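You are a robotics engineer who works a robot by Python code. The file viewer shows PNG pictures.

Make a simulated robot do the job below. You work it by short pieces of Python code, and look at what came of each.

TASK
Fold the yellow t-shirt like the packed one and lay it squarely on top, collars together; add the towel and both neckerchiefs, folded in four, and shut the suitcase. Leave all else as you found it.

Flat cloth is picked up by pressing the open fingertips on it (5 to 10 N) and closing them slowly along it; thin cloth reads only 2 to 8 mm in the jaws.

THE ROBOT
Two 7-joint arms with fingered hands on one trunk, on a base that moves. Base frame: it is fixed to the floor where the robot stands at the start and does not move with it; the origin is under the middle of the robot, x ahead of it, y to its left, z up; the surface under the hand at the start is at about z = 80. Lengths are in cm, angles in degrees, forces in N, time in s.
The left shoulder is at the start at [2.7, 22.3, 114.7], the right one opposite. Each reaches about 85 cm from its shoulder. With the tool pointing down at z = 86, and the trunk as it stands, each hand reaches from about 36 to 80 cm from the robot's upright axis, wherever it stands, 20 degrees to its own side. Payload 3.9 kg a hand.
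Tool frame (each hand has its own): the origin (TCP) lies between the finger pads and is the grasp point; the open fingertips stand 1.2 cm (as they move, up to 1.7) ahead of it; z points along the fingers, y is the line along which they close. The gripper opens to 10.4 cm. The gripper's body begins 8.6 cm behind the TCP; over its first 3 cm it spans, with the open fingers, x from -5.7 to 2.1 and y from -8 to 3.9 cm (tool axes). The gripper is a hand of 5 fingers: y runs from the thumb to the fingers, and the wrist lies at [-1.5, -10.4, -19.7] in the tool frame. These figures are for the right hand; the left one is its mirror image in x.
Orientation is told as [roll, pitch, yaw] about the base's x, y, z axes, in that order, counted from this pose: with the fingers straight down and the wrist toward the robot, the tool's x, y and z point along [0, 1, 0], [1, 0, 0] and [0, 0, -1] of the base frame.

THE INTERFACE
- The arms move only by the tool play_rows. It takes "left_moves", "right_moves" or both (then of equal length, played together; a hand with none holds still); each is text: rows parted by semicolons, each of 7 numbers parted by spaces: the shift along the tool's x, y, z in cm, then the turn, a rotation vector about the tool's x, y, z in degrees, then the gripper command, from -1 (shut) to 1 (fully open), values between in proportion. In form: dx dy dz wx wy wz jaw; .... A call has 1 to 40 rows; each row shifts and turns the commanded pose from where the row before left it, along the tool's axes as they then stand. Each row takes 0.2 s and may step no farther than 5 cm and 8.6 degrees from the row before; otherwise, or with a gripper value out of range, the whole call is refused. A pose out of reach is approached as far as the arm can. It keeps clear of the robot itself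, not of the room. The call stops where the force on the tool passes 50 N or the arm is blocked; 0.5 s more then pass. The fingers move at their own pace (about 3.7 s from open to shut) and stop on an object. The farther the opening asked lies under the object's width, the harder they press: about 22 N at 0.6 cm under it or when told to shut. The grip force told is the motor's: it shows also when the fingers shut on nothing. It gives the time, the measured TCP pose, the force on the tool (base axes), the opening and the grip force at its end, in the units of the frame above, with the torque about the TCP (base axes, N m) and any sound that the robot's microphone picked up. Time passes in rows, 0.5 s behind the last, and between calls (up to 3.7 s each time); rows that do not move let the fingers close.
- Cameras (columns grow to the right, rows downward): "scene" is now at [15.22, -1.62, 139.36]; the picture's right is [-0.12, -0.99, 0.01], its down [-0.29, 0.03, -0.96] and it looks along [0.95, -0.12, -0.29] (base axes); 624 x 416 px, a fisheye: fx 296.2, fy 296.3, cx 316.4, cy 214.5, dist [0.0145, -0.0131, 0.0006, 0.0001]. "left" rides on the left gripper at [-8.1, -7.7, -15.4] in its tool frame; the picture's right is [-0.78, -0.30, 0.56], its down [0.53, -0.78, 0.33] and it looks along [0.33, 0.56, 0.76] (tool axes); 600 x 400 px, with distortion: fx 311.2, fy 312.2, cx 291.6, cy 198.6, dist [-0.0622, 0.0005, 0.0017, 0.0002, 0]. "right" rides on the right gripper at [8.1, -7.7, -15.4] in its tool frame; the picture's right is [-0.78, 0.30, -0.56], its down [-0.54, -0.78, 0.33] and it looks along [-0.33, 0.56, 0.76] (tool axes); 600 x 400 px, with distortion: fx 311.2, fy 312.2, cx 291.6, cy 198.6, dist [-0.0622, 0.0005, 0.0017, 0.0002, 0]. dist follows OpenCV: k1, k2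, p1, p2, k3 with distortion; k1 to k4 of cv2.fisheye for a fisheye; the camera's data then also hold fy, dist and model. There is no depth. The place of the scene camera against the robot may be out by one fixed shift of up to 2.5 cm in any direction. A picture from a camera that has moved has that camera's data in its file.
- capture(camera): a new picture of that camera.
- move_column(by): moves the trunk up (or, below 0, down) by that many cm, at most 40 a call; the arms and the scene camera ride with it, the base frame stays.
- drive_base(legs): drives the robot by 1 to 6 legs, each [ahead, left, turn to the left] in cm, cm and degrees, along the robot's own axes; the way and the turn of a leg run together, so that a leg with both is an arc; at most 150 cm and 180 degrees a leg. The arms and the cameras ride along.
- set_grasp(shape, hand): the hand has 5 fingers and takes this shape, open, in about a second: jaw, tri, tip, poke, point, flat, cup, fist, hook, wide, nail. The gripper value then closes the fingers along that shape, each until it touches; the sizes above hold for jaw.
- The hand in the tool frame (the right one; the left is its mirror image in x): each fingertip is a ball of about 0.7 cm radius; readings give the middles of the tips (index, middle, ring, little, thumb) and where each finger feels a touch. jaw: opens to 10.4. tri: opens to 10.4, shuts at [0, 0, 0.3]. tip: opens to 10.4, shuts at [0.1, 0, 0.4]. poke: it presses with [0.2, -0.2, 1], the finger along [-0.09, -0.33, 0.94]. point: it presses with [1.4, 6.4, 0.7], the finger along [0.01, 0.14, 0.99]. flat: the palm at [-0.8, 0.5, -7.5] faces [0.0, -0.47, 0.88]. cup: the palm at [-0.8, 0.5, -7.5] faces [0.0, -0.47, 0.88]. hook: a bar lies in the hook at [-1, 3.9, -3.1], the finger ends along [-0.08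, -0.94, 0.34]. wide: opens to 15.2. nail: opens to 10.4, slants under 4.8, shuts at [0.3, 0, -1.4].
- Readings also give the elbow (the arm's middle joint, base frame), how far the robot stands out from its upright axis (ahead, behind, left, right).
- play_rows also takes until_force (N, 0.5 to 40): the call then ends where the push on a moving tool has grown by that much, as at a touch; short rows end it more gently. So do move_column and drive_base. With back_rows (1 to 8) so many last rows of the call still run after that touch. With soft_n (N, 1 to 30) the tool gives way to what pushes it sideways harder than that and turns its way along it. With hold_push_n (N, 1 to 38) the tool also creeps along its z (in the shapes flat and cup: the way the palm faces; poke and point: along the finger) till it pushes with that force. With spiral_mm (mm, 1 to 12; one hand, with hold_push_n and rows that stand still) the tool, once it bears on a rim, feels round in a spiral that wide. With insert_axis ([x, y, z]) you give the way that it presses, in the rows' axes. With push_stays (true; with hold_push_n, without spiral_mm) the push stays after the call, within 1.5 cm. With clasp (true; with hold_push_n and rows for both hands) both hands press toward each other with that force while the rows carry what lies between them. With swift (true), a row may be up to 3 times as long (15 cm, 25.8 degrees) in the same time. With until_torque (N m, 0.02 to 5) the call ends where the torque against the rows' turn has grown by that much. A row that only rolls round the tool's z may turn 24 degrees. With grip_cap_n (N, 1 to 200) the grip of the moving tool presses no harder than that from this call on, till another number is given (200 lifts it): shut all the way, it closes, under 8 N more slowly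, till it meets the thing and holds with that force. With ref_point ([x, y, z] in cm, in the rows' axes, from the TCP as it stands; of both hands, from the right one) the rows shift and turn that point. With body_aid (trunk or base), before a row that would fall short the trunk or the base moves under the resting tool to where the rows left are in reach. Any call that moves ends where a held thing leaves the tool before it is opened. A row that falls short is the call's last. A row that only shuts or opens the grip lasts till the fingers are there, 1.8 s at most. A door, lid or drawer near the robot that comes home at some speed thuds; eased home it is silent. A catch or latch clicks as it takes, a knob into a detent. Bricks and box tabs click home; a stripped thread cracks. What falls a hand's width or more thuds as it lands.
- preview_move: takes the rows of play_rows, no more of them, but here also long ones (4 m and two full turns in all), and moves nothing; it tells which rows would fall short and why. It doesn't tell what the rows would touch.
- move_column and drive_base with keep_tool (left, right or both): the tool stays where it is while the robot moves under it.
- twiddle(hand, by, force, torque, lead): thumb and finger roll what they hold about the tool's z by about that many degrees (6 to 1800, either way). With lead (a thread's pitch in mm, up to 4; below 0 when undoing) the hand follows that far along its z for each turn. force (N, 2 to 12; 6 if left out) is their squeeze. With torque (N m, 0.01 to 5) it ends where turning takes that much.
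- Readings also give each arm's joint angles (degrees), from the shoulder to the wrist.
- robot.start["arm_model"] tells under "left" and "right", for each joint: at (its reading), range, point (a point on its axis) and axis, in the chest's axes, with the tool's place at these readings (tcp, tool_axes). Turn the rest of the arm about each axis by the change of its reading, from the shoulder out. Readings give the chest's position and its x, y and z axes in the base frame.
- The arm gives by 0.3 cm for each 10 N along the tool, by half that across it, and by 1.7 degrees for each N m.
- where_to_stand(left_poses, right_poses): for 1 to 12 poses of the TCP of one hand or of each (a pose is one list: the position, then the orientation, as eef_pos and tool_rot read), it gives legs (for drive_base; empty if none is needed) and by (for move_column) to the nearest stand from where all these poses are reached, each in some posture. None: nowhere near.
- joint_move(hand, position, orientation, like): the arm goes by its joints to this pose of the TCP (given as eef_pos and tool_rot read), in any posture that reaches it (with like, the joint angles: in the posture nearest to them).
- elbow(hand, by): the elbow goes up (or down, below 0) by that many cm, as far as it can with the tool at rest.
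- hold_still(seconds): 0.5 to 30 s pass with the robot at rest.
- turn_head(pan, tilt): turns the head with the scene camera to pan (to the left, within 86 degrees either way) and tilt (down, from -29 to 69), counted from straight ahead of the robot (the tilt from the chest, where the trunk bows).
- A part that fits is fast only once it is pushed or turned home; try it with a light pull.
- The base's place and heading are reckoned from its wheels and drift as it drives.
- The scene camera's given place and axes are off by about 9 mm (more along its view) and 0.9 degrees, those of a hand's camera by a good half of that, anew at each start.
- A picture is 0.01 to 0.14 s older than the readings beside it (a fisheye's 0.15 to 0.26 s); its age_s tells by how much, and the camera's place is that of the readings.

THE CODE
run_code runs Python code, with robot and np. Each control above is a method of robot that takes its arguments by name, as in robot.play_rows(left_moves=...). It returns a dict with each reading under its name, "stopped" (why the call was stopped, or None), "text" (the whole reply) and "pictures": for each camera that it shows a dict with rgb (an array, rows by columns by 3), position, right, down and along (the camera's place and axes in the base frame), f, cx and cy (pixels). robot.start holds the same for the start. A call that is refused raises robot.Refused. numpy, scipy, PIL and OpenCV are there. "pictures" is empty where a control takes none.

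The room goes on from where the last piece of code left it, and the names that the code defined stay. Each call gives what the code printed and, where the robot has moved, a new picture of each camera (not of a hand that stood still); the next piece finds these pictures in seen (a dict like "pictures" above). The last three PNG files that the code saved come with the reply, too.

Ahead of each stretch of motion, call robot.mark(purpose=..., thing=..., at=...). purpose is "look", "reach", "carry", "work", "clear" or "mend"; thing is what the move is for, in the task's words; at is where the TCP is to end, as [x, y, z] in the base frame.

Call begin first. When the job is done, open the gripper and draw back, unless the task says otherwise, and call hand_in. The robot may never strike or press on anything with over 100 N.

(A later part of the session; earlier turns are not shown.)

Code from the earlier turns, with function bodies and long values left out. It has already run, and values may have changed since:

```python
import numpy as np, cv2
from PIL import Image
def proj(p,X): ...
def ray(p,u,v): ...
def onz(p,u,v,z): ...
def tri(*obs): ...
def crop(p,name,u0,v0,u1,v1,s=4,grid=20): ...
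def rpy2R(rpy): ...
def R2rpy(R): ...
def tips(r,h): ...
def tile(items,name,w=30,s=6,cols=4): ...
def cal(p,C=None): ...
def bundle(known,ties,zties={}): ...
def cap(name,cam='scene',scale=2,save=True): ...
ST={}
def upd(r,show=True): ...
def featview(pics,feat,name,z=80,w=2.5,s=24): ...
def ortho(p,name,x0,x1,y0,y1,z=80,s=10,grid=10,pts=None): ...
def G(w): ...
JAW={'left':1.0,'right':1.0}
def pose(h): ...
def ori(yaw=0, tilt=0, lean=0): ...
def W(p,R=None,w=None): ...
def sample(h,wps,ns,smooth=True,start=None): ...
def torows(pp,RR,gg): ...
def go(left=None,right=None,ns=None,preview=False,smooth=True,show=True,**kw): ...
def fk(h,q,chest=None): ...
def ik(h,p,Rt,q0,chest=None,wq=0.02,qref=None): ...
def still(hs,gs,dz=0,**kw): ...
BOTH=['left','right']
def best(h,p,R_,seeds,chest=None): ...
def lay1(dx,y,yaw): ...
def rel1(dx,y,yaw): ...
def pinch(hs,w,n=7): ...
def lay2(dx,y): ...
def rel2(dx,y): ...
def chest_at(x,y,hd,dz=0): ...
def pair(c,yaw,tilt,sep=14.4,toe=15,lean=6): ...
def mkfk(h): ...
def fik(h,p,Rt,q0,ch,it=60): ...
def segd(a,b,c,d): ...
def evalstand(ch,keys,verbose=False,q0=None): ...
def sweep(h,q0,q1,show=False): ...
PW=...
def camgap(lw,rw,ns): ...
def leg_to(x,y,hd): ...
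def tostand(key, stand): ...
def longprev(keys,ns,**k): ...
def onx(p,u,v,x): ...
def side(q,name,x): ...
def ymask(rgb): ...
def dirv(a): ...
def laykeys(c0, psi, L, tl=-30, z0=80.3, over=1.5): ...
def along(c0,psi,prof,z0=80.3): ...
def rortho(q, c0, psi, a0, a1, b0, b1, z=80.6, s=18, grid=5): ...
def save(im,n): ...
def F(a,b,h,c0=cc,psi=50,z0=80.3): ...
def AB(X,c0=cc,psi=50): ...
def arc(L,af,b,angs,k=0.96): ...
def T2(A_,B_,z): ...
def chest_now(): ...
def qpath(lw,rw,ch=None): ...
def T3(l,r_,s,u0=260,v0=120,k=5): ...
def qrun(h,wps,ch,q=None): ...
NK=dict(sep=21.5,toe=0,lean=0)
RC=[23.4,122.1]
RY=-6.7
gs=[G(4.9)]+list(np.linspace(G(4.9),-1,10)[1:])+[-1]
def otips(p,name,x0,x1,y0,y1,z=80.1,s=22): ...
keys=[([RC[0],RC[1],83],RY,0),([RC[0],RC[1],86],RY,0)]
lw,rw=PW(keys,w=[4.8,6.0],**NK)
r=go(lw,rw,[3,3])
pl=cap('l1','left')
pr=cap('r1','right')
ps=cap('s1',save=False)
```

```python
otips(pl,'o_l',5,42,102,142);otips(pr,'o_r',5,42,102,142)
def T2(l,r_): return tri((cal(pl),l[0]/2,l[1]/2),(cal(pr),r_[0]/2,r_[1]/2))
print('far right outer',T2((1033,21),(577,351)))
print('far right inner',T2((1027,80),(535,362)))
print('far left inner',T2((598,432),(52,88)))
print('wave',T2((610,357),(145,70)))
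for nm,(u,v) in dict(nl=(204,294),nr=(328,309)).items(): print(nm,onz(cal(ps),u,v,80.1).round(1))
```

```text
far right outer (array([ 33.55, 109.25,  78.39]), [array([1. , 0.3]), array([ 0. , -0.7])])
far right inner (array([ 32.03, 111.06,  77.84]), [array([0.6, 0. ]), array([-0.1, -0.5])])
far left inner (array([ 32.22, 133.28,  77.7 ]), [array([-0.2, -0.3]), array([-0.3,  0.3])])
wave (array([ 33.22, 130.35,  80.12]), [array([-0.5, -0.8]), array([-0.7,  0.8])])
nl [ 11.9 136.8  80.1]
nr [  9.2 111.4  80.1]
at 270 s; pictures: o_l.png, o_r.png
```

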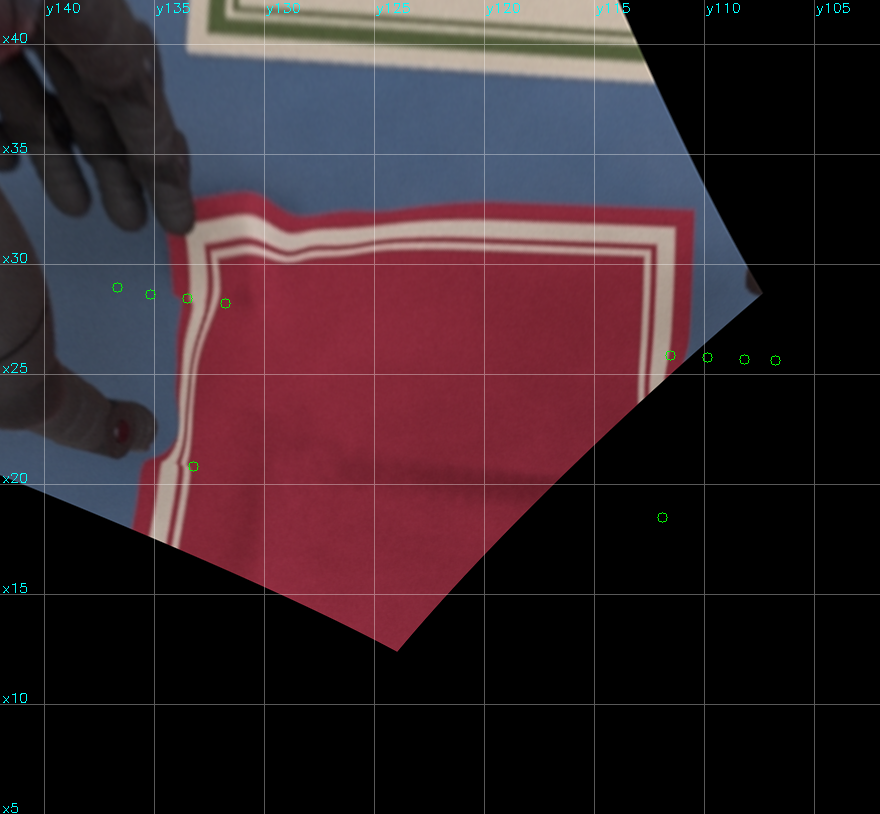

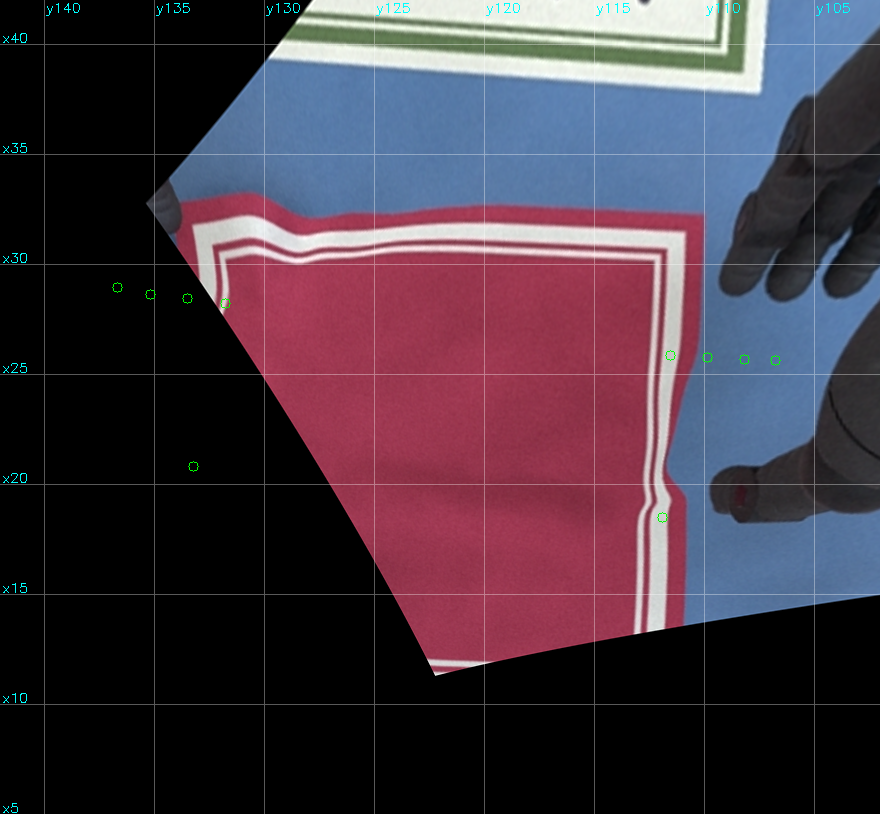

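```python
NK=dict(sep=16.9,toe=8,lean=4.5)
RC=[21.75,122.6];RY=-5
keys=[([22.3,122.4,84.2],-5.6,1.2),([RC[0],RC[1],81.9],RY,2)]
lw,rw=PW(keys,w=6.0,**NK)
gp=camgap(lw,rw,[4,3]);print(gp)
def pinch1(hs,w,n=5,pre=3):
    k=int(np.ceil(w/0.55))
    r=still(hs,[G(w)]*pre+list(np.linspace(G(w),-1,k+1)[1:])+[-1],hold_push_n=n)
    return r
if gp.min()>4.7:
    robot.mark(purpose="reach",thing="red neckerchief",at=[RC[0],RC[1],81.3])
    r=go(lw,rw,[4,3])
    for h in BOTH: print(h,tips(ST,h).round(2).tolist())
    r=pinch1(BOTH,6.0,5)
    for h in BOTH: print(h,tips(ST,h).round(1).tolist())
    pl=cap('l1','left');pr=cap('r1','right');ps=cap('s1',save=False)
    otips(ps,'o_s',5,42,102,142)
```

```text
[5.3 4.7 4.5 4.7 5.5 5.4 5.3 5.5]
at 270 s; pictures: none, as the robot has not moved
```

```python
l1,r1=PW([([22.5,122.3,84.5],-5.7,1.2)],w=6.0,sep=19.3,toe=6,lean=3.6)
l2,r2=PW([([RC[0],RC[1],81.9],RY,2)],w=6.0,**NK)
lw,rw=l1+l2,r1+r2
gp=camgap(lw,rw,[3,4]);print(gp)
if gp.min()>5.0:
    robot.mark(purpose="reach",thing="red neckerchief",at=[RC[0],RC[1],81.3])
    r=go(lw,rw,[3,4])
    for h in BOTH: print(h,tips(ST,h).round(2).tolist())
    r=pinch1(BOTH,6.0,5)
    for h in BOTH: print(h,tips(ST,h).round(1).tolist())
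    pl=cap('l1','left');pr=cap('r1','right');ps=cap('s1',save=False)
    otips(ps,'o_s',5,42,102,142)
```

```text
[5.3 5.7 6.2 6.8 6.4 6.  5.7 5.5]
t 272.2 stopped: None | base [-21.66, 114.24, -1.1] trunk [-26.3, 12.9]
  left [22.55, 131.06, 81.9] [-4.6, -2.5, -13.3] F [-0.1, 0.0, 0.2] w 5.96 g 0.1 elb [0.9, 162.9, 110.7] q [83.4, 57.4, -106.4, 123.3, 32.0, -52.6, 77.6]
  right [21.14, 114.24, 81.87] [4.0, -2.7, 2.9] F [0.5, -0.1, 0.0] w 5.85 g 0.1 elb [9.9, 80.6, 105.1] q [76.0, 23.0, -98.3, 115.4, 28.6, -82.4, 97.2]
  > left joints allow a turn about the tool's z of: [30.0, -110.0]
  > right joints allow a turn about the tool's z of: [90.0, -70.0]
left [[26.0, 129.57, 81.65], [26.45, 131.24, 81.54], [26.82, 132.91, 81.88], [27.27, 134.5, 82.89], [18.81, 131.92, 81.43]]
right [[24.8, 115.01, 81.68], [24.97, 113.34, 81.53], [25.14, 111.67, 81.82], [25.27, 110.16, 82.99], [17.47, 114.16, 81.4]]
t 274.9 stopped: stopped in row 7 (left hand): the held thing left the tool; the commanded pose is now the measured one | base [-21.66, 114.24, -1.1] trunk [-26.3, 12.8]
  left [22.57, 130.94, 81.33] [-4.6, -2.5, -13.3] F [1.1, -0.5, 5.0] w 3.76 g 0.0 elb [1.0, 162.81, 110.3] q [82.3, 57.0, -106.2, 122.7, 30.9, -52.3, 78.0]
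  right [21.09, 114.4, 81.33] [4.1, -2.3, 3.0] F [1.5, 0.0, 2.8] w 3.92 g 0.1 elb [9.9, 80.8, 104.7] q [75.3, 22.7, -98.3, 114.6, 28.3, -82.0, 97.0]
  > left_mean force: [-0.5, 0.12, 2.71]
  > right_mean force: [-0.26, 0.03, 3.27]
  > left joints allow a turn about the tool's z of: [30.0, -110.0]
  > right joints allow a turn about the tool's z of: [90.0, -70.0]
  > stopped in row 7 (left hand): the held thing left the tool; the commanded pose is now the measured one
left [[25.0, 129.7, 81.1], [25.4, 131.4, 80.9], [25.9, 133.0, 81.2], [26.4, 134.6, 82.3], [20.0, 131.5, 81.0]]
right [[23.7, 115.2, 81.0], [23.8, 113.4, 81.1], [23.8, 111.9, 81.3], [24.1, 110.1, 82.3], [18.4, 114.3, 80.9]]
at 275 s; pictures: scene, right, left, l1.png, r1.png, o_s.png
```

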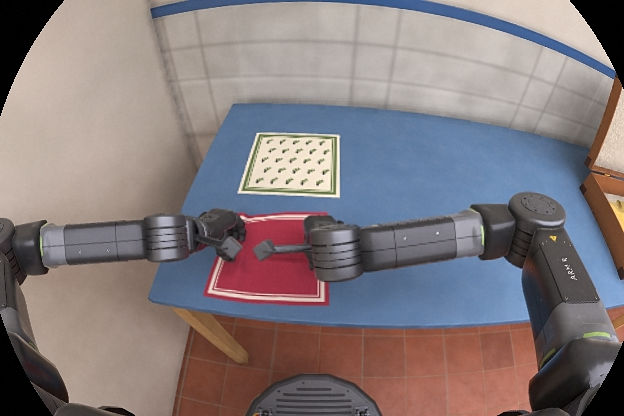

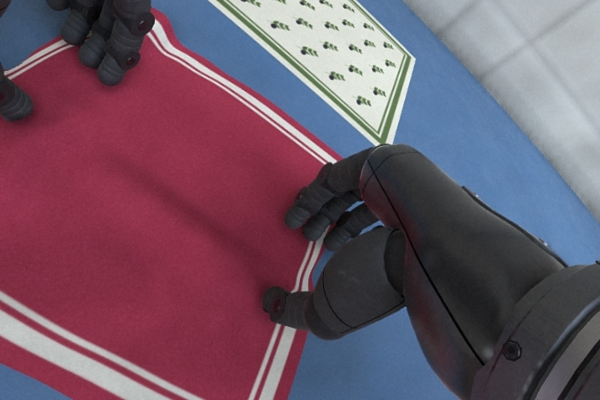

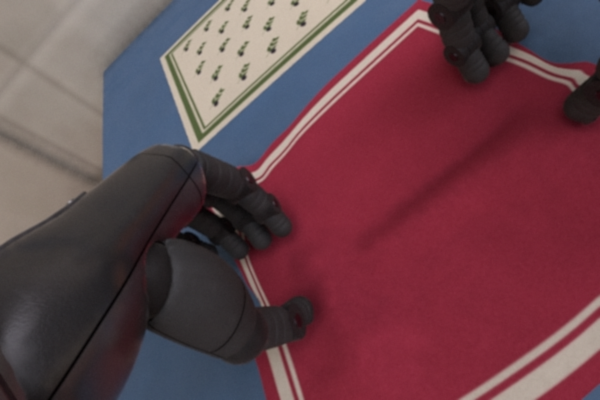

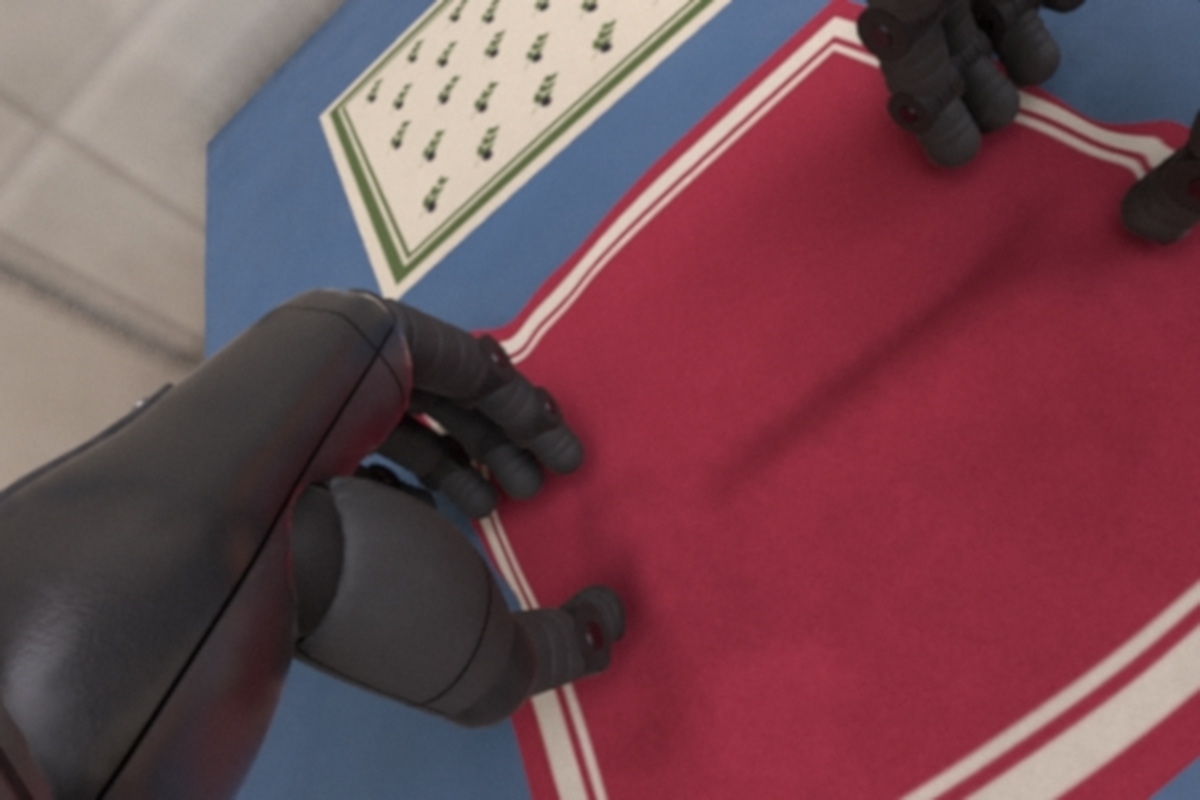

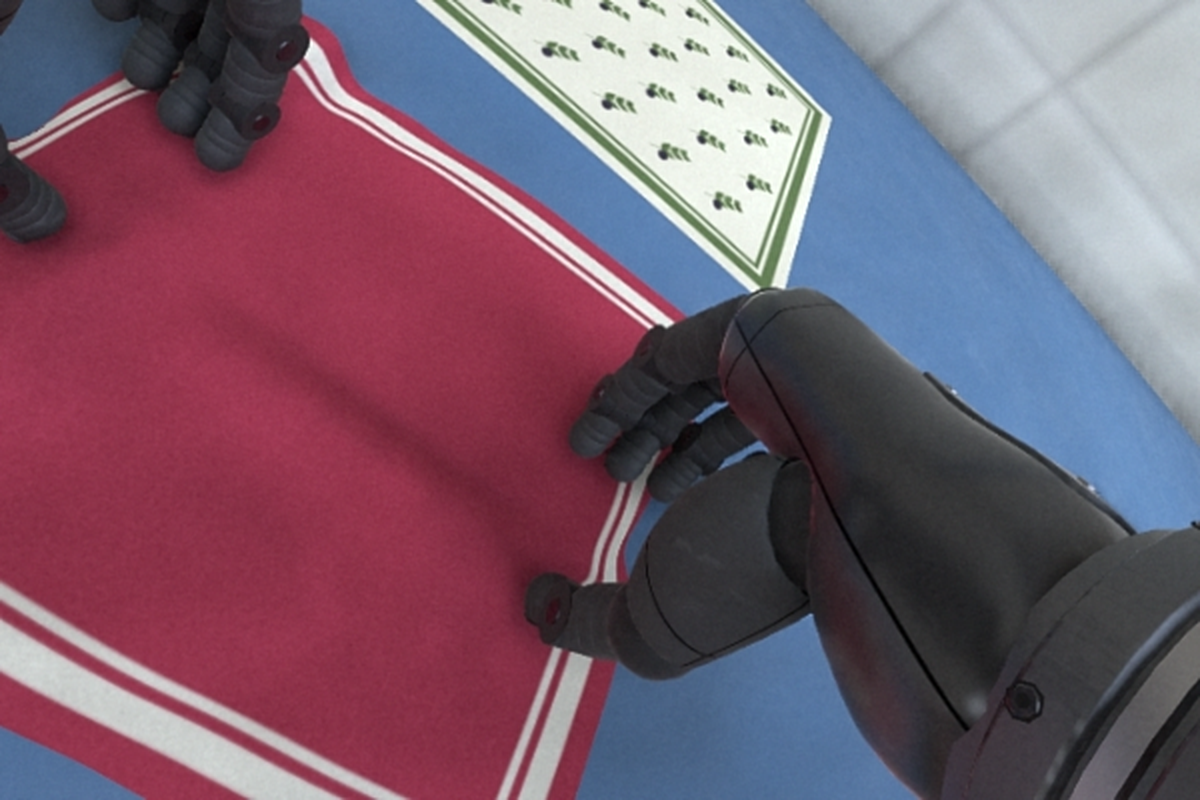

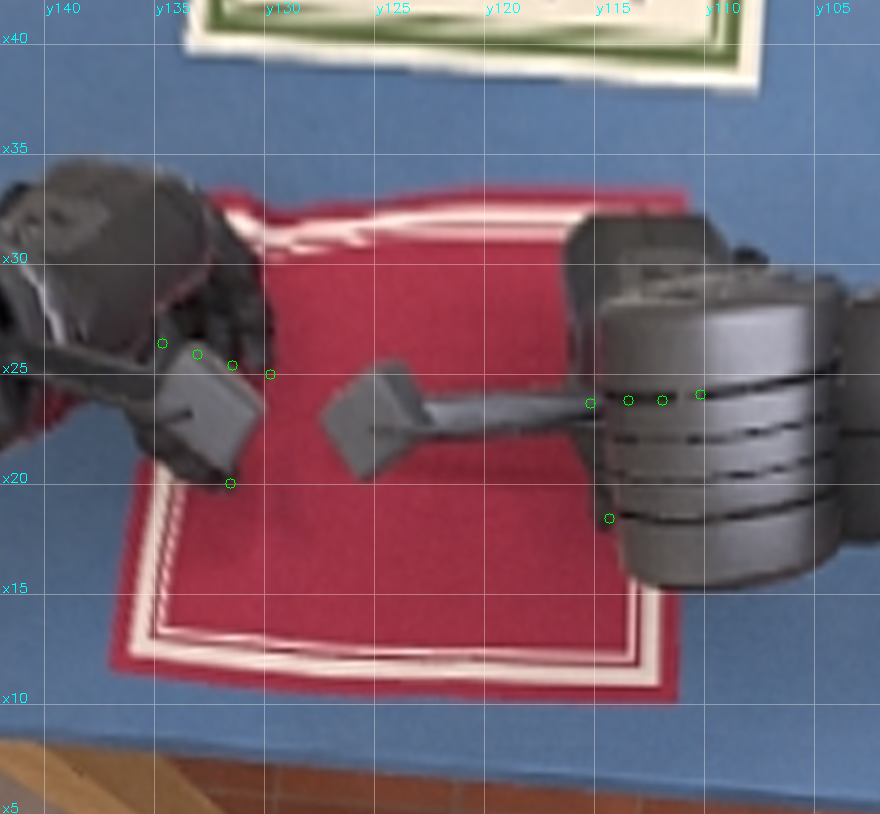

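```python
def pinch2(hs,n=8,pre=3,tries=6):
    for i in range(tries):
        ws={h:ST[h+'_gripper_width'] for h in hs}
        k=max(2,int(np.ceil(max(ws.values())/0.55)))
        a={}
        for h in hs:
            g0=G(ws[h]) if ws[h]>1.3 else -1
            gs=[g0]*(pre if i==0 else 1)+list(np.linspace(g0,-1,k+1)[1:])+[-1]
            a[h+'_moves']='; '.join('0 0 0 0 0 0 %.3f'%g for g in gs)
        r=robot.play_rows(**a,hold_push_n=n);upd(r,False)
        print(i,r['time'],r['stopped'],[(ST[h+'_gripper_width'],ST[h+'_wrist_force'],ST[h+'_eef_pos'],ST[h+'_grasp_force']) for h in hs])
        if r['stopped'] is None or 'left the tool' not in r['stopped']: break
    for h in hs: JAW[h]=-1.0 if r['stopped'] is None else G(ST[h+'_gripper_width'])
    return r
robot.mark(purpose="reach",thing="red neckerchief",at=[RC[0],RC[1],81.3])
r=pinch2(BOTH,8,3,4)
for h in BOTH: print(h,tips(ST,h).round(1).tolist())
pl=cap('l1','left');pr=cap('r1','right');ps=cap('s1',save=False)
otips(ps,'o_s',5,42,102,142)
```

```text
0 277.6 stopped in row 5 (left hand): the held thing left the tool; the commanded pose is now the measured one [(2.77, [1.4, -0.3, 6.1], [22.74, 130.84, 81.36], 0.0), (2.13, [1.1, 0.2, 3.1], [21.21, 114.4, 81.15], 4.2)]
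1 281.6 stopped in row 8 (left hand): the held thing left the tool; the commanded pose is now the measured one [(0.0, [-0.1, 0.2, 4.9], [22.87, 130.81, 81.26], 0.0), (0.46, [0.4, 0.2, 0.7], [21.39, 114.48, 81.06], 21.6)]
2 282.6 None [(0.0, [0.9, 1.5, 7.3], [22.89, 130.82, 81.23], 21.7), (0.48, [0.1, -1.9, 9.0], [21.46, 114.51, 81.01], 22.6)]
left [[23.2, 130.0, 80.8], [23.2, 131.8, 80.8], [23.5, 133.7, 81.0], [24.0, 135.0, 82.1], [23.0, 130.9, 80.9]]
right [[22.3, 115.0, 80.8], [22.3, 113.5, 80.7], [22.1, 111.9, 80.8], [22.4, 110.2, 81.9], [21.8, 114.5, 81.2]]
at 283 s; pictures: scene, right, left, l1.png, r1.png, o_s.png
```

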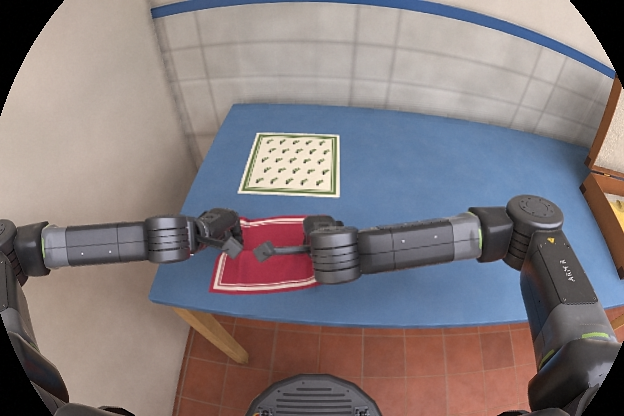

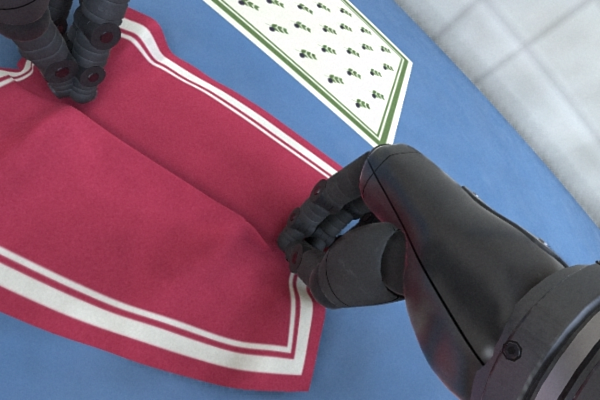

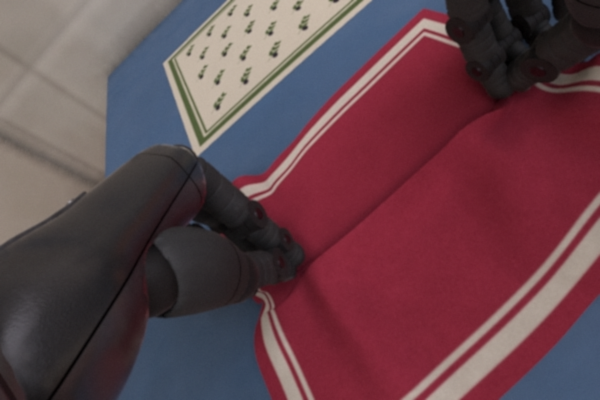

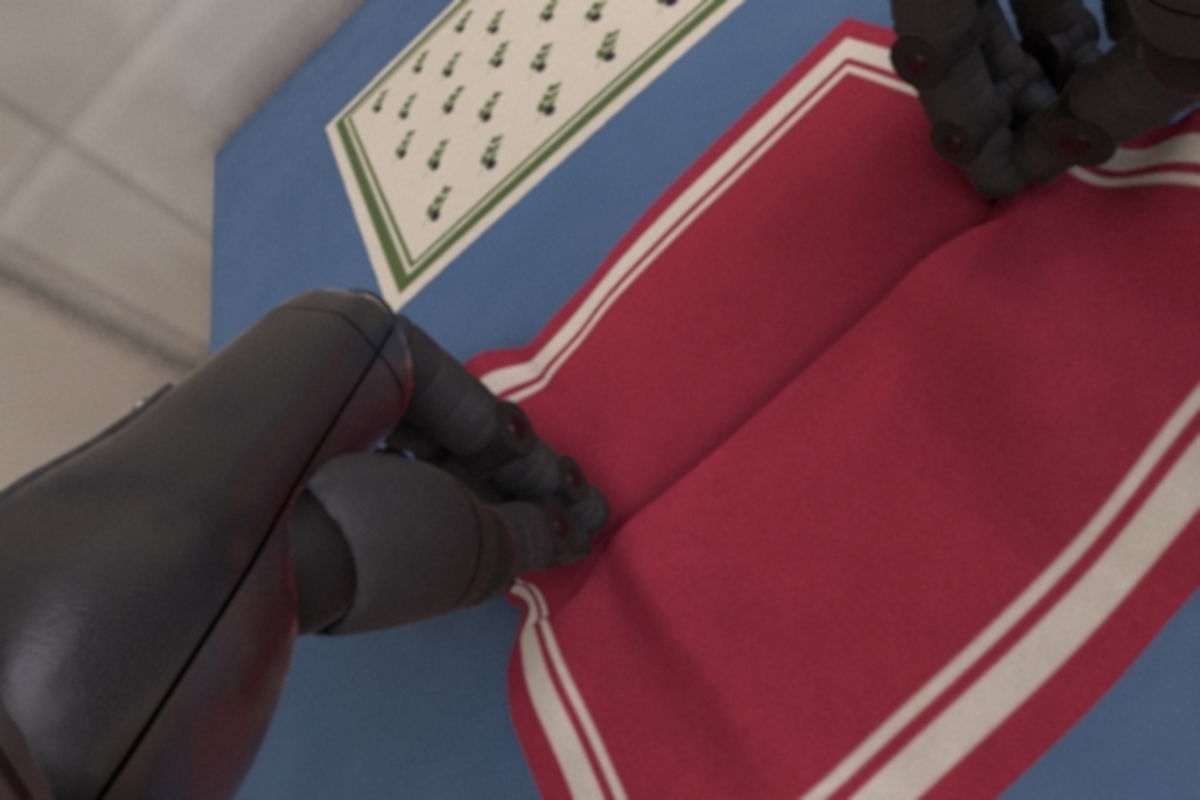

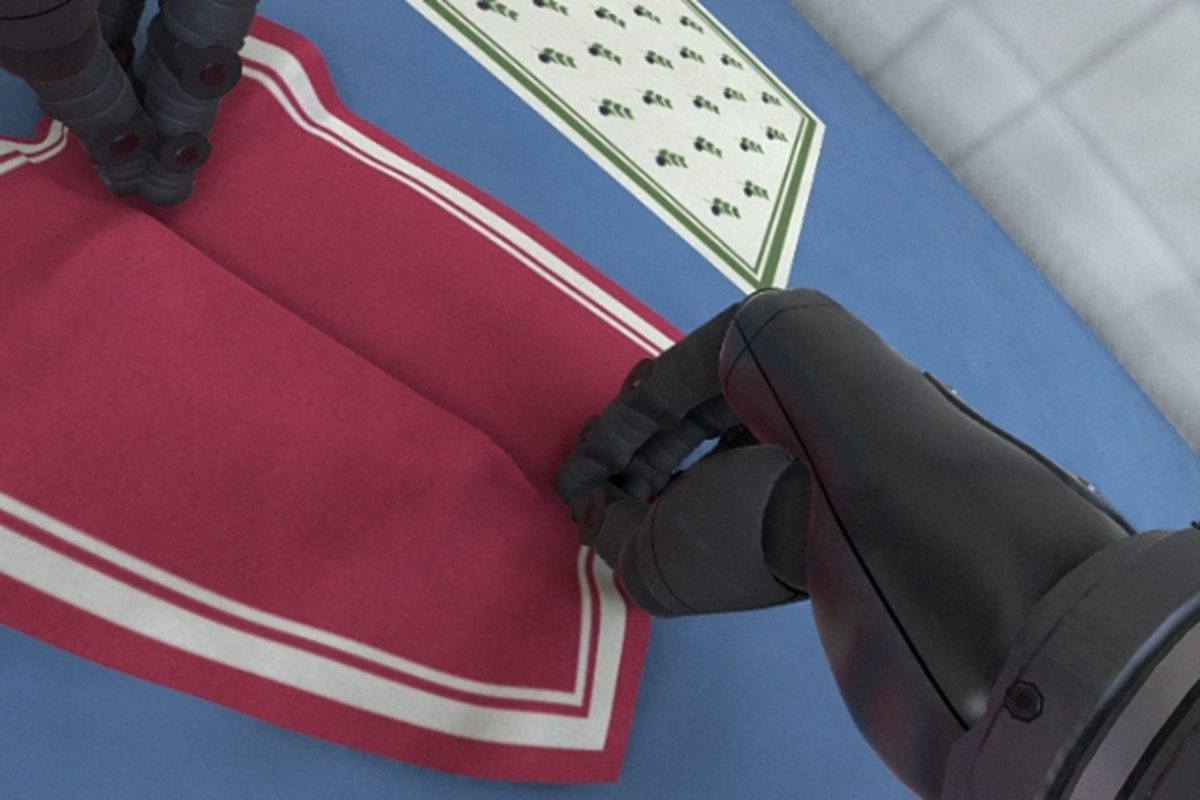

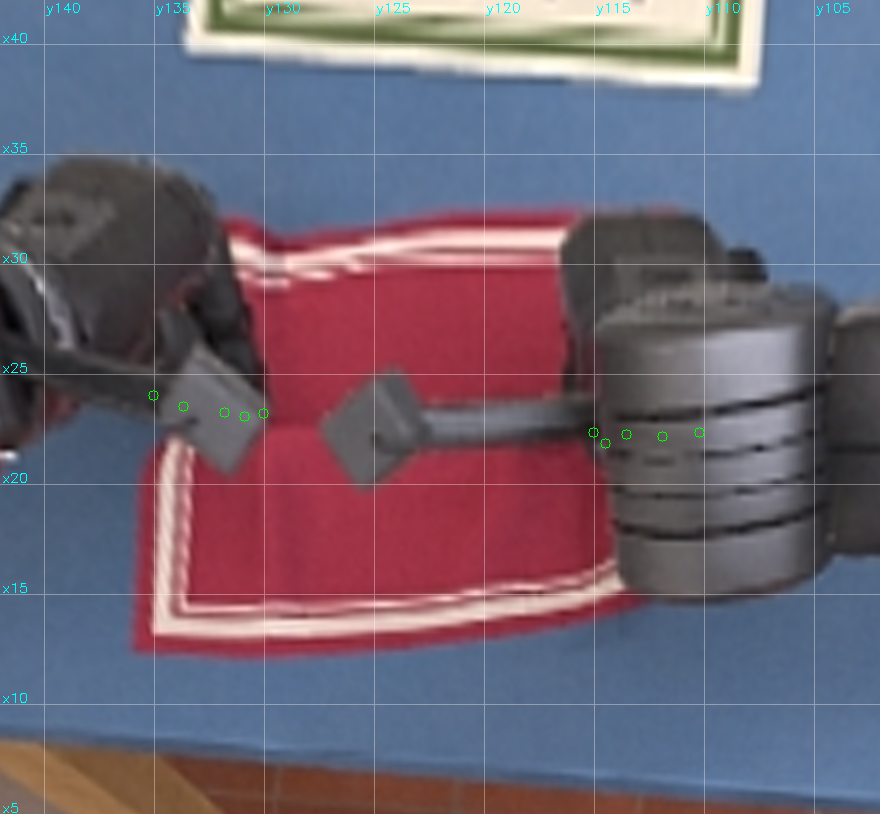

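```python
robot.mark(purpose="work",thing="red neckerchief",at=[22.2,122.6,84.2])
(p1,R1),(p2,R2)=pose('left'),pose('right')
r=go([W([p1[0],p1[1],84.2],R1)],[W([p2[0],p2[1],84.2],R2)],[7])
pl=cap('l1','left');pr=cap('r1','right');ps=cap('s1',save=False)
crop(ps,'s1c',180,180,360,320,6)
```

```text
t 284.0 stopped: stopped in row 4 (right hand): the held thing left the tool; the commanded pose is now the measured one | base [-21.66, 114.24, -1.1] trunk [-26.3, 12.8]
  left [22.88, 130.82, 82.41] [-4.6, -3.3, -13.4] F [-0.1, 0.1, 0.1] w 0.0 g 13.7 elb [0.8, 163.0, 110.6] q [82.7, 57.4, -104.8, 123.4, 31.8, -52.9, 77.1]
  right [21.5, 114.54, 82.3] [4.0, -3.2, 3.0] F [0.6, -0.2, 0.0] w 0.0 g 0.0 elb [9.9, 80.9, 104.8] q [75.4, 22.6, -97.0, 115.0, 28.3, -83.1, 96.2]
  > left joints allow a turn about the tool's z of: [30.0, -110.0]
  > right joints allow a turn about the tool's z of: [90.0, -70.0]
  > stopped in row 4 (right hand): the held thing left the tool; the commanded pose is now the measured one
at 284 s; pictures: scene, right, left, l1.png, r1.png, s1c.png
```

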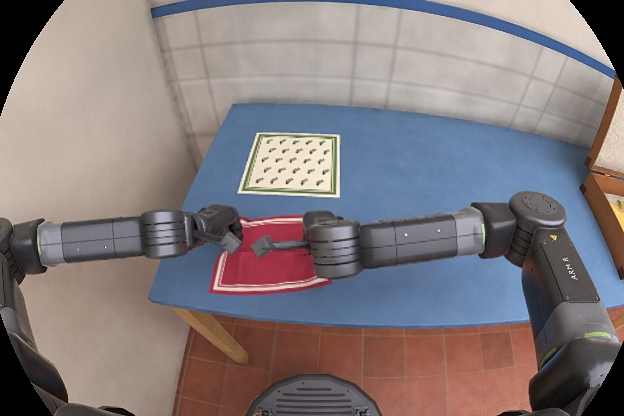

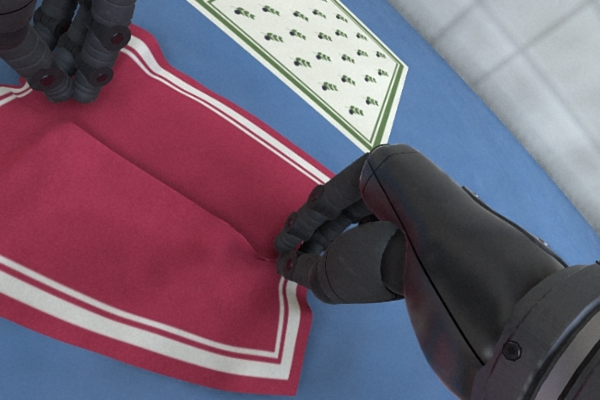

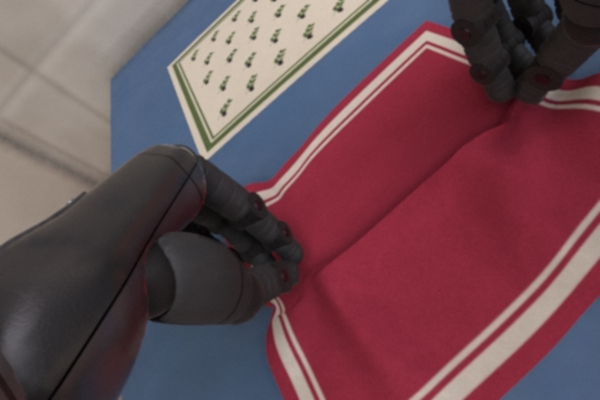

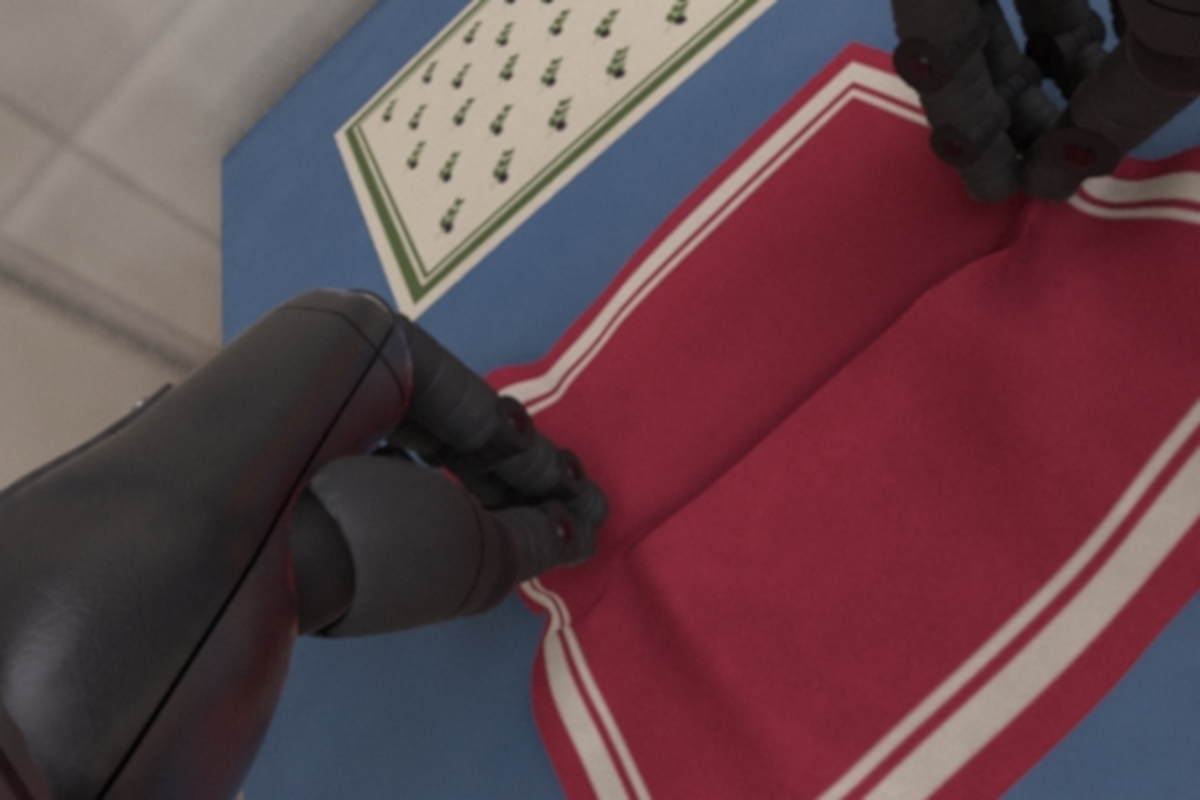

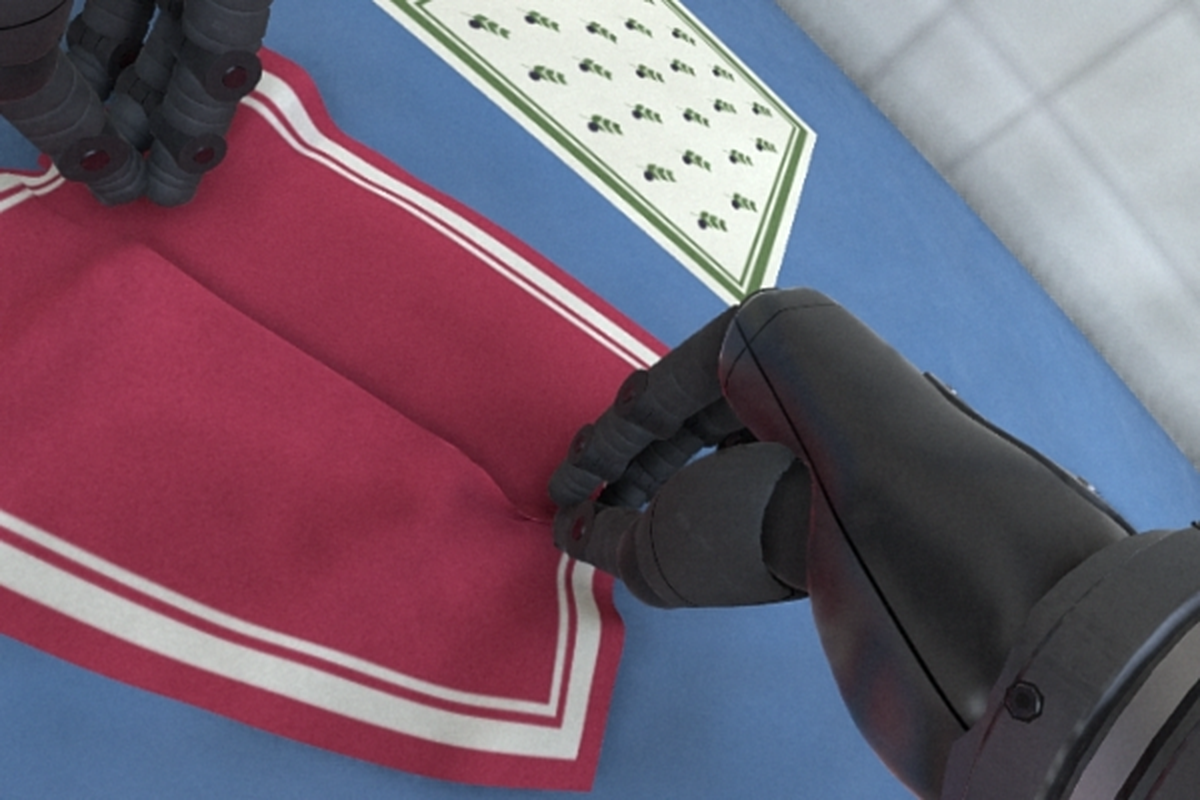

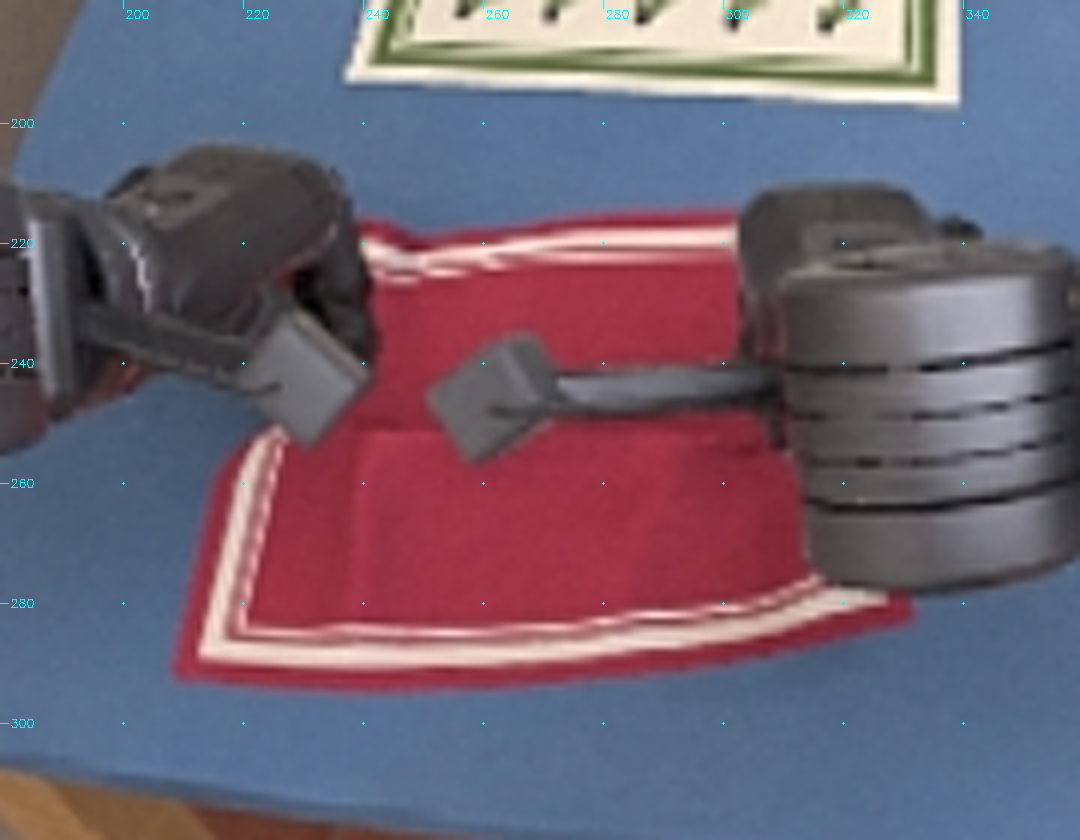

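```python
def T3(l,r_,s,u0=180,v0=180,k=6):
    a=[]
    if l: a.append((cal(pl),l[0]/2,l[1]/2))
    if r_: a.append((cal(pr),r_[0]/2,r_[1]/2))
    if s: a.append((cal(ps),u0+s[0]/k-0.5,v0+s[1]/k-0.5))
    return tri(*a)
print('ridge left',T3((632,552),(145,246),(358,430)))
print('ridge left (hand cams)',T3((632,552),(145,246),None))
print('ridge right peak',T3((925,290),(470,455),None))
print('ridge right dip',T3((1012,247),(515,507),(755,447)))
print('near right corner',T3(None,(592,790),(913,618)))
print('near right white corner',T3(None,(575,759),(885,600)))
print('white cloth corner',T3((413,320),None,(345,82)))
print('left kink',T3((565,622),(32,188),None))
otips(pl,'o_l',5,42,102,142);otips(pr,'o_r',5,42,102,142)
for h in BOTH: print(h,ST[h+'_fingertips'])
```

```text
ridge left (array([ 23.66, 130.8 ,  77.83]), [array([-3. ,  0.1]), array([-2.1, -0.7]), array([1.3, 0.4])])
ridge left (hand cams) (array([ 23.39, 130.5 ,  78.23]), [array([-0.4, -1.1]), array([-1. ,  0.7])])
ridge right peak (array([ 23.07, 117.87,  78.95]), [array([0.4, 0.3]), array([ 0.2, -0.4])])
ridge right dip (array([ 21.75, 115.87,  80.01]), [array([-0.1, -0.1]), array([ 0.6, -0.5]), array([-0.1,  0.3])])
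near right corner (array([ 14.91, 110.44,  80.41]), [array([-1.3,  1. ]), array([ 0.2, -0.4])])
near right white corner (array([ 15.45, 111.39,  80.66]), [array([-0.8,  0.6]), array([ 0.1, -0.2])])
white cloth corner (array([ 39.5 , 133.24,  80.15]), [array([-2.6,  1.7]), array([1.2, 0.2])])
left kink (array([ 22.28, 133.29,  79.57]), [array([ 0.1, -0.1]), array([-0.1, -0.1])])
left [[-0.73, 0.7, 0.43], [1.02, 0.24, 0.38], [2.82, 0.09, 0.03], [4.35, 0.27, -1.2], [-0.02, -0.07, 0.32]]
right [[0.65, 0.97, 0.41], [-1.05, 0.72, 0.46], [-2.65, 0.34, 0.0], [-4.32, 0.51, -1.19], [-0.1, -0.19, 0.23]]
at 284 s; pictures: o_l.png, o_r.png
```

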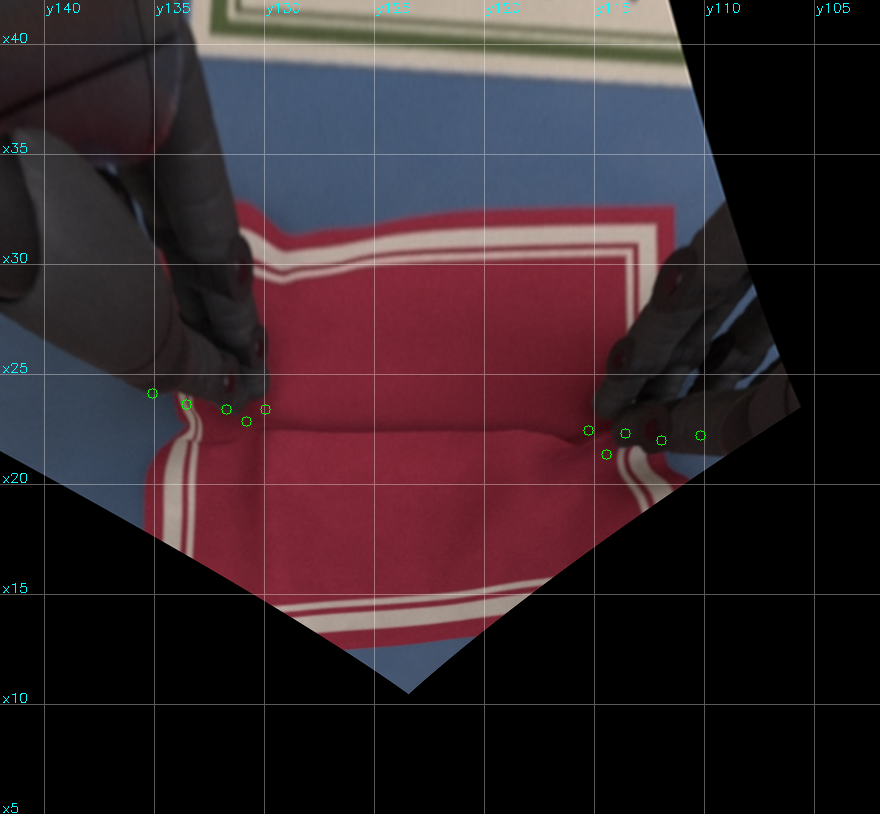

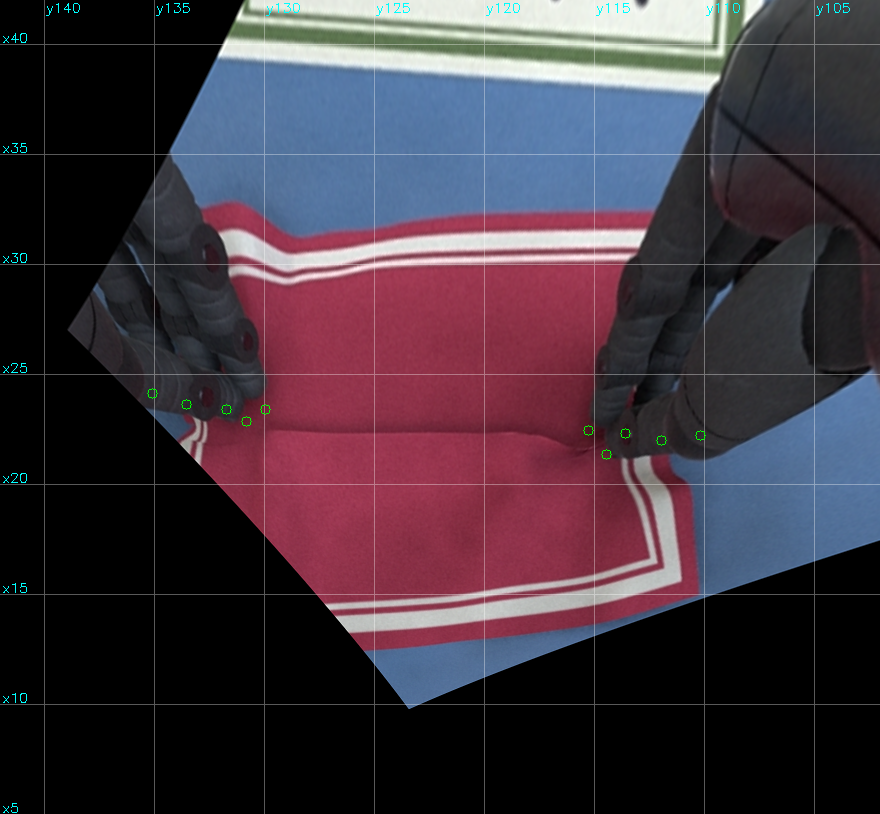

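```python
JAW['left']=-1.0;JAW['right']=-1.0
def tipsat(p_,R_,w,h):
    s=-1 if h=='left' else 1
    T=np.array([[0.6*s,w/2+0.7,0.4],[-1.1*s,w/2+0.7,0.47],[-2.8*s,w/2+0.75,0.0],[-4.3*s,w/2+0.8,-1.25],[0,-w/2-0.8,0.22]])
    return p_+T@R_.T
keys=[([18,122.8,84.0],-2,-7),([13.6,123.0,82.6],3,-15)]
lw,rw=PW(keys,w=[2.5,4.0],**NK)
print(tipsat(lw[-1][0],lw[-1][1],4,'left').round(1),tipsat(rw[-1][0],rw[-1][1],4,'right').round(1))
print(camgap(lw,rw,[4,4]))
l2,r2=PW([([7,123.0,82.0],-4,-15)],**NK)
qpath(lw+l2,rw+r2)
t=go(lw+l2,rw+r2,[4,4,8],preview=True)
```

```text
[[ 15.6 130.6  81.6]
 [ 15.7 132.2  81.4]
 [ 16.  134.   81.6]
 [ 16.4 135.6  82.6]
 [ 10.4 131.7  83.1]] [[ 16.4 115.7  81.6]
 [ 16.7 114.   81.4]
 [ 17.1 112.3  81.6]
 [ 17.7 110.8  82.6]
 [ 11.3 114.   83.1]]
[5.1 5.2 5.4 5.4 5.5 5.5 5.5 5.5 5.5]
left [ 18.3 131.2  84. ] [ 81.  59. -98. 129.  45. -63.  74.] 0.0 15.0 elb [  0. 164. 110.]
left [ 13.2 131.4  82.6] [ 77.  61. -96. 134.  49. -69.  79.] 0.0 10.0 elb [ -1. 164. 109.]
left [  7.6 131.4  82. ] [ 71.  65. -95. 142.  43. -70.  77.] 0.0 2.0 elb [ -3. 165. 108.]
right [ 17.7 114.4  84. ] [ 82.  24. -98. 119.  43. -80.  96.] 0.0 25.0 elb [ 11.  80. 108.]
right [ 14.  114.6  82.6] [  83.   25. -100.  119.   51.  -76.   92.] 0.0 25.0 elb [ 11.  80. 109.]
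right [  6.4 114.6  82. ] [  84.   20. -107.  131.   46.  -84.  115.] 0.0 13.0 elb [ 12.  82. 109.]
every row is in reach
left fingertips at the last pose, as now bent (base frame): [[7.8, 130.6, 81.6], [7.9, 132.4, 81.4], [8.4, 134.1, 81.6], [9.1, 135.6, 82.5], [7.2, 131.6, 81.9]]
right fingertips at the last pose, as now bent (base frame): [[6.8, 115.2, 81.5], [6.8, 113.5, 81.3], [6.8, 111.9, 81.6], [7.3, 110.2, 82.5], [5.9, 114.5, 81.8]]
at 284 s; pictures: scene
```

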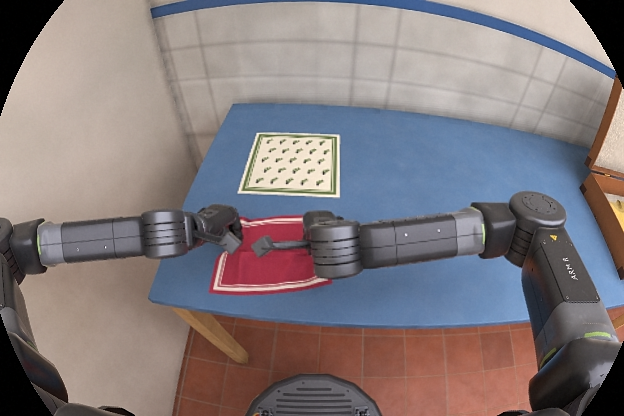

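```python
keys=[([18,122.8,84.2],-2,-11),([13.9,123.0,82.55],3,-22)]
lw,rw=PW(keys,w=[2.5,4.0],**NK)
print(tipsat(lw[-1][0],lw[-1][1],4,'left').round(1),tipsat(rw[-1][0],rw[-1][1],4,'right').round(1))
print(camgap(lw,rw,[4,4]))
robot.mark(purpose="mend",thing="red neckerchief",at=[7.5,123,82.2])
r=go(lw,rw,[4,4],show=False);print(r['stopped'])
(p1,R1),(p2,R2)=pose('left'),pose('right')
r=go([W(p1,R1),W(p1+[-5.6,0.4,0],R1)],[W(p2,R2),W(p2+[-7.6,0.4,0],R2)],[3,12],hold_push_n=3)
(p1,R1),(p2,R2)=pose('left'),pose('right')
for h in BOTH: print(h,tips(ST,h).round(1).tolist())
r=go([W(p1+[0.5,0,3],R1)],[W(p2+[0.5,0,3],R2)],[3],show=False)
pl=cap('l1','left');pr=cap('r1','right');ps=cap('s1',save=False)
otips(ps,'o_s',0,42,102,142)
```

```text
[[ 15.8 130.6  81.3]
 [ 15.8 132.2  81. ]
 [ 16.1 134.   81.2]
 [ 16.7 135.6  82.2]
 [ 10.8 131.7  83.4]] [[ 16.6 115.7  81.3]
 [ 16.8 114.   81. ]
 [ 17.3 112.3  81.2]
 [ 18.  110.8  82.2]
 [ 11.7 114.1  83.4]]
[5.1 5.2 5.4 5.4 5.5 5.5 5.5 5.5 5.5]
None
t 290.0 stopped: None | base [-21.66, 114.24, -1.1] trunk [-26.3, 12.8]
  left [7.64, 131.79, 82.17] [-7.6, 21.0, -5.6] F [0.1, 0.6, 1.8] w 4.05 g 0.1 elb [-1.5, 164.7, 111.5] q [84.4, 62.7, -106.8, 139.0, 53.0, -67.6, 83.1]
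  right [6.59, 115.0, 82.39] [7.6, 21.1, 11.3] F [0.7, 0.1, -0.6] w 3.92 g 0.0 elb [9.3, 80.4, 103.5] q [72.4, 23.4, -92.6, 127.0, 51.8, -87.0, 94.8]
  > left joints allow a turn about the tool's z of: [240.0, -90.0]
  > right joints allow a turn about the tool's z of: [90.0, -240.0]
left [[10.0, 130.8, 80.9], [10.0, 132.6, 80.8], [10.4, 134.3, 80.8], [11.0, 135.7, 81.7], [5.0, 132.1, 82.9]]
right [[8.8, 116.0, 81.2], [9.1, 114.4, 81.0], [9.5, 112.9, 81.1], [10.3, 111.4, 82.0], [3.9, 114.5, 83.2]]
at 291 s; pictures: scene, right, left, l1.png, r1.png, o_s.png
```

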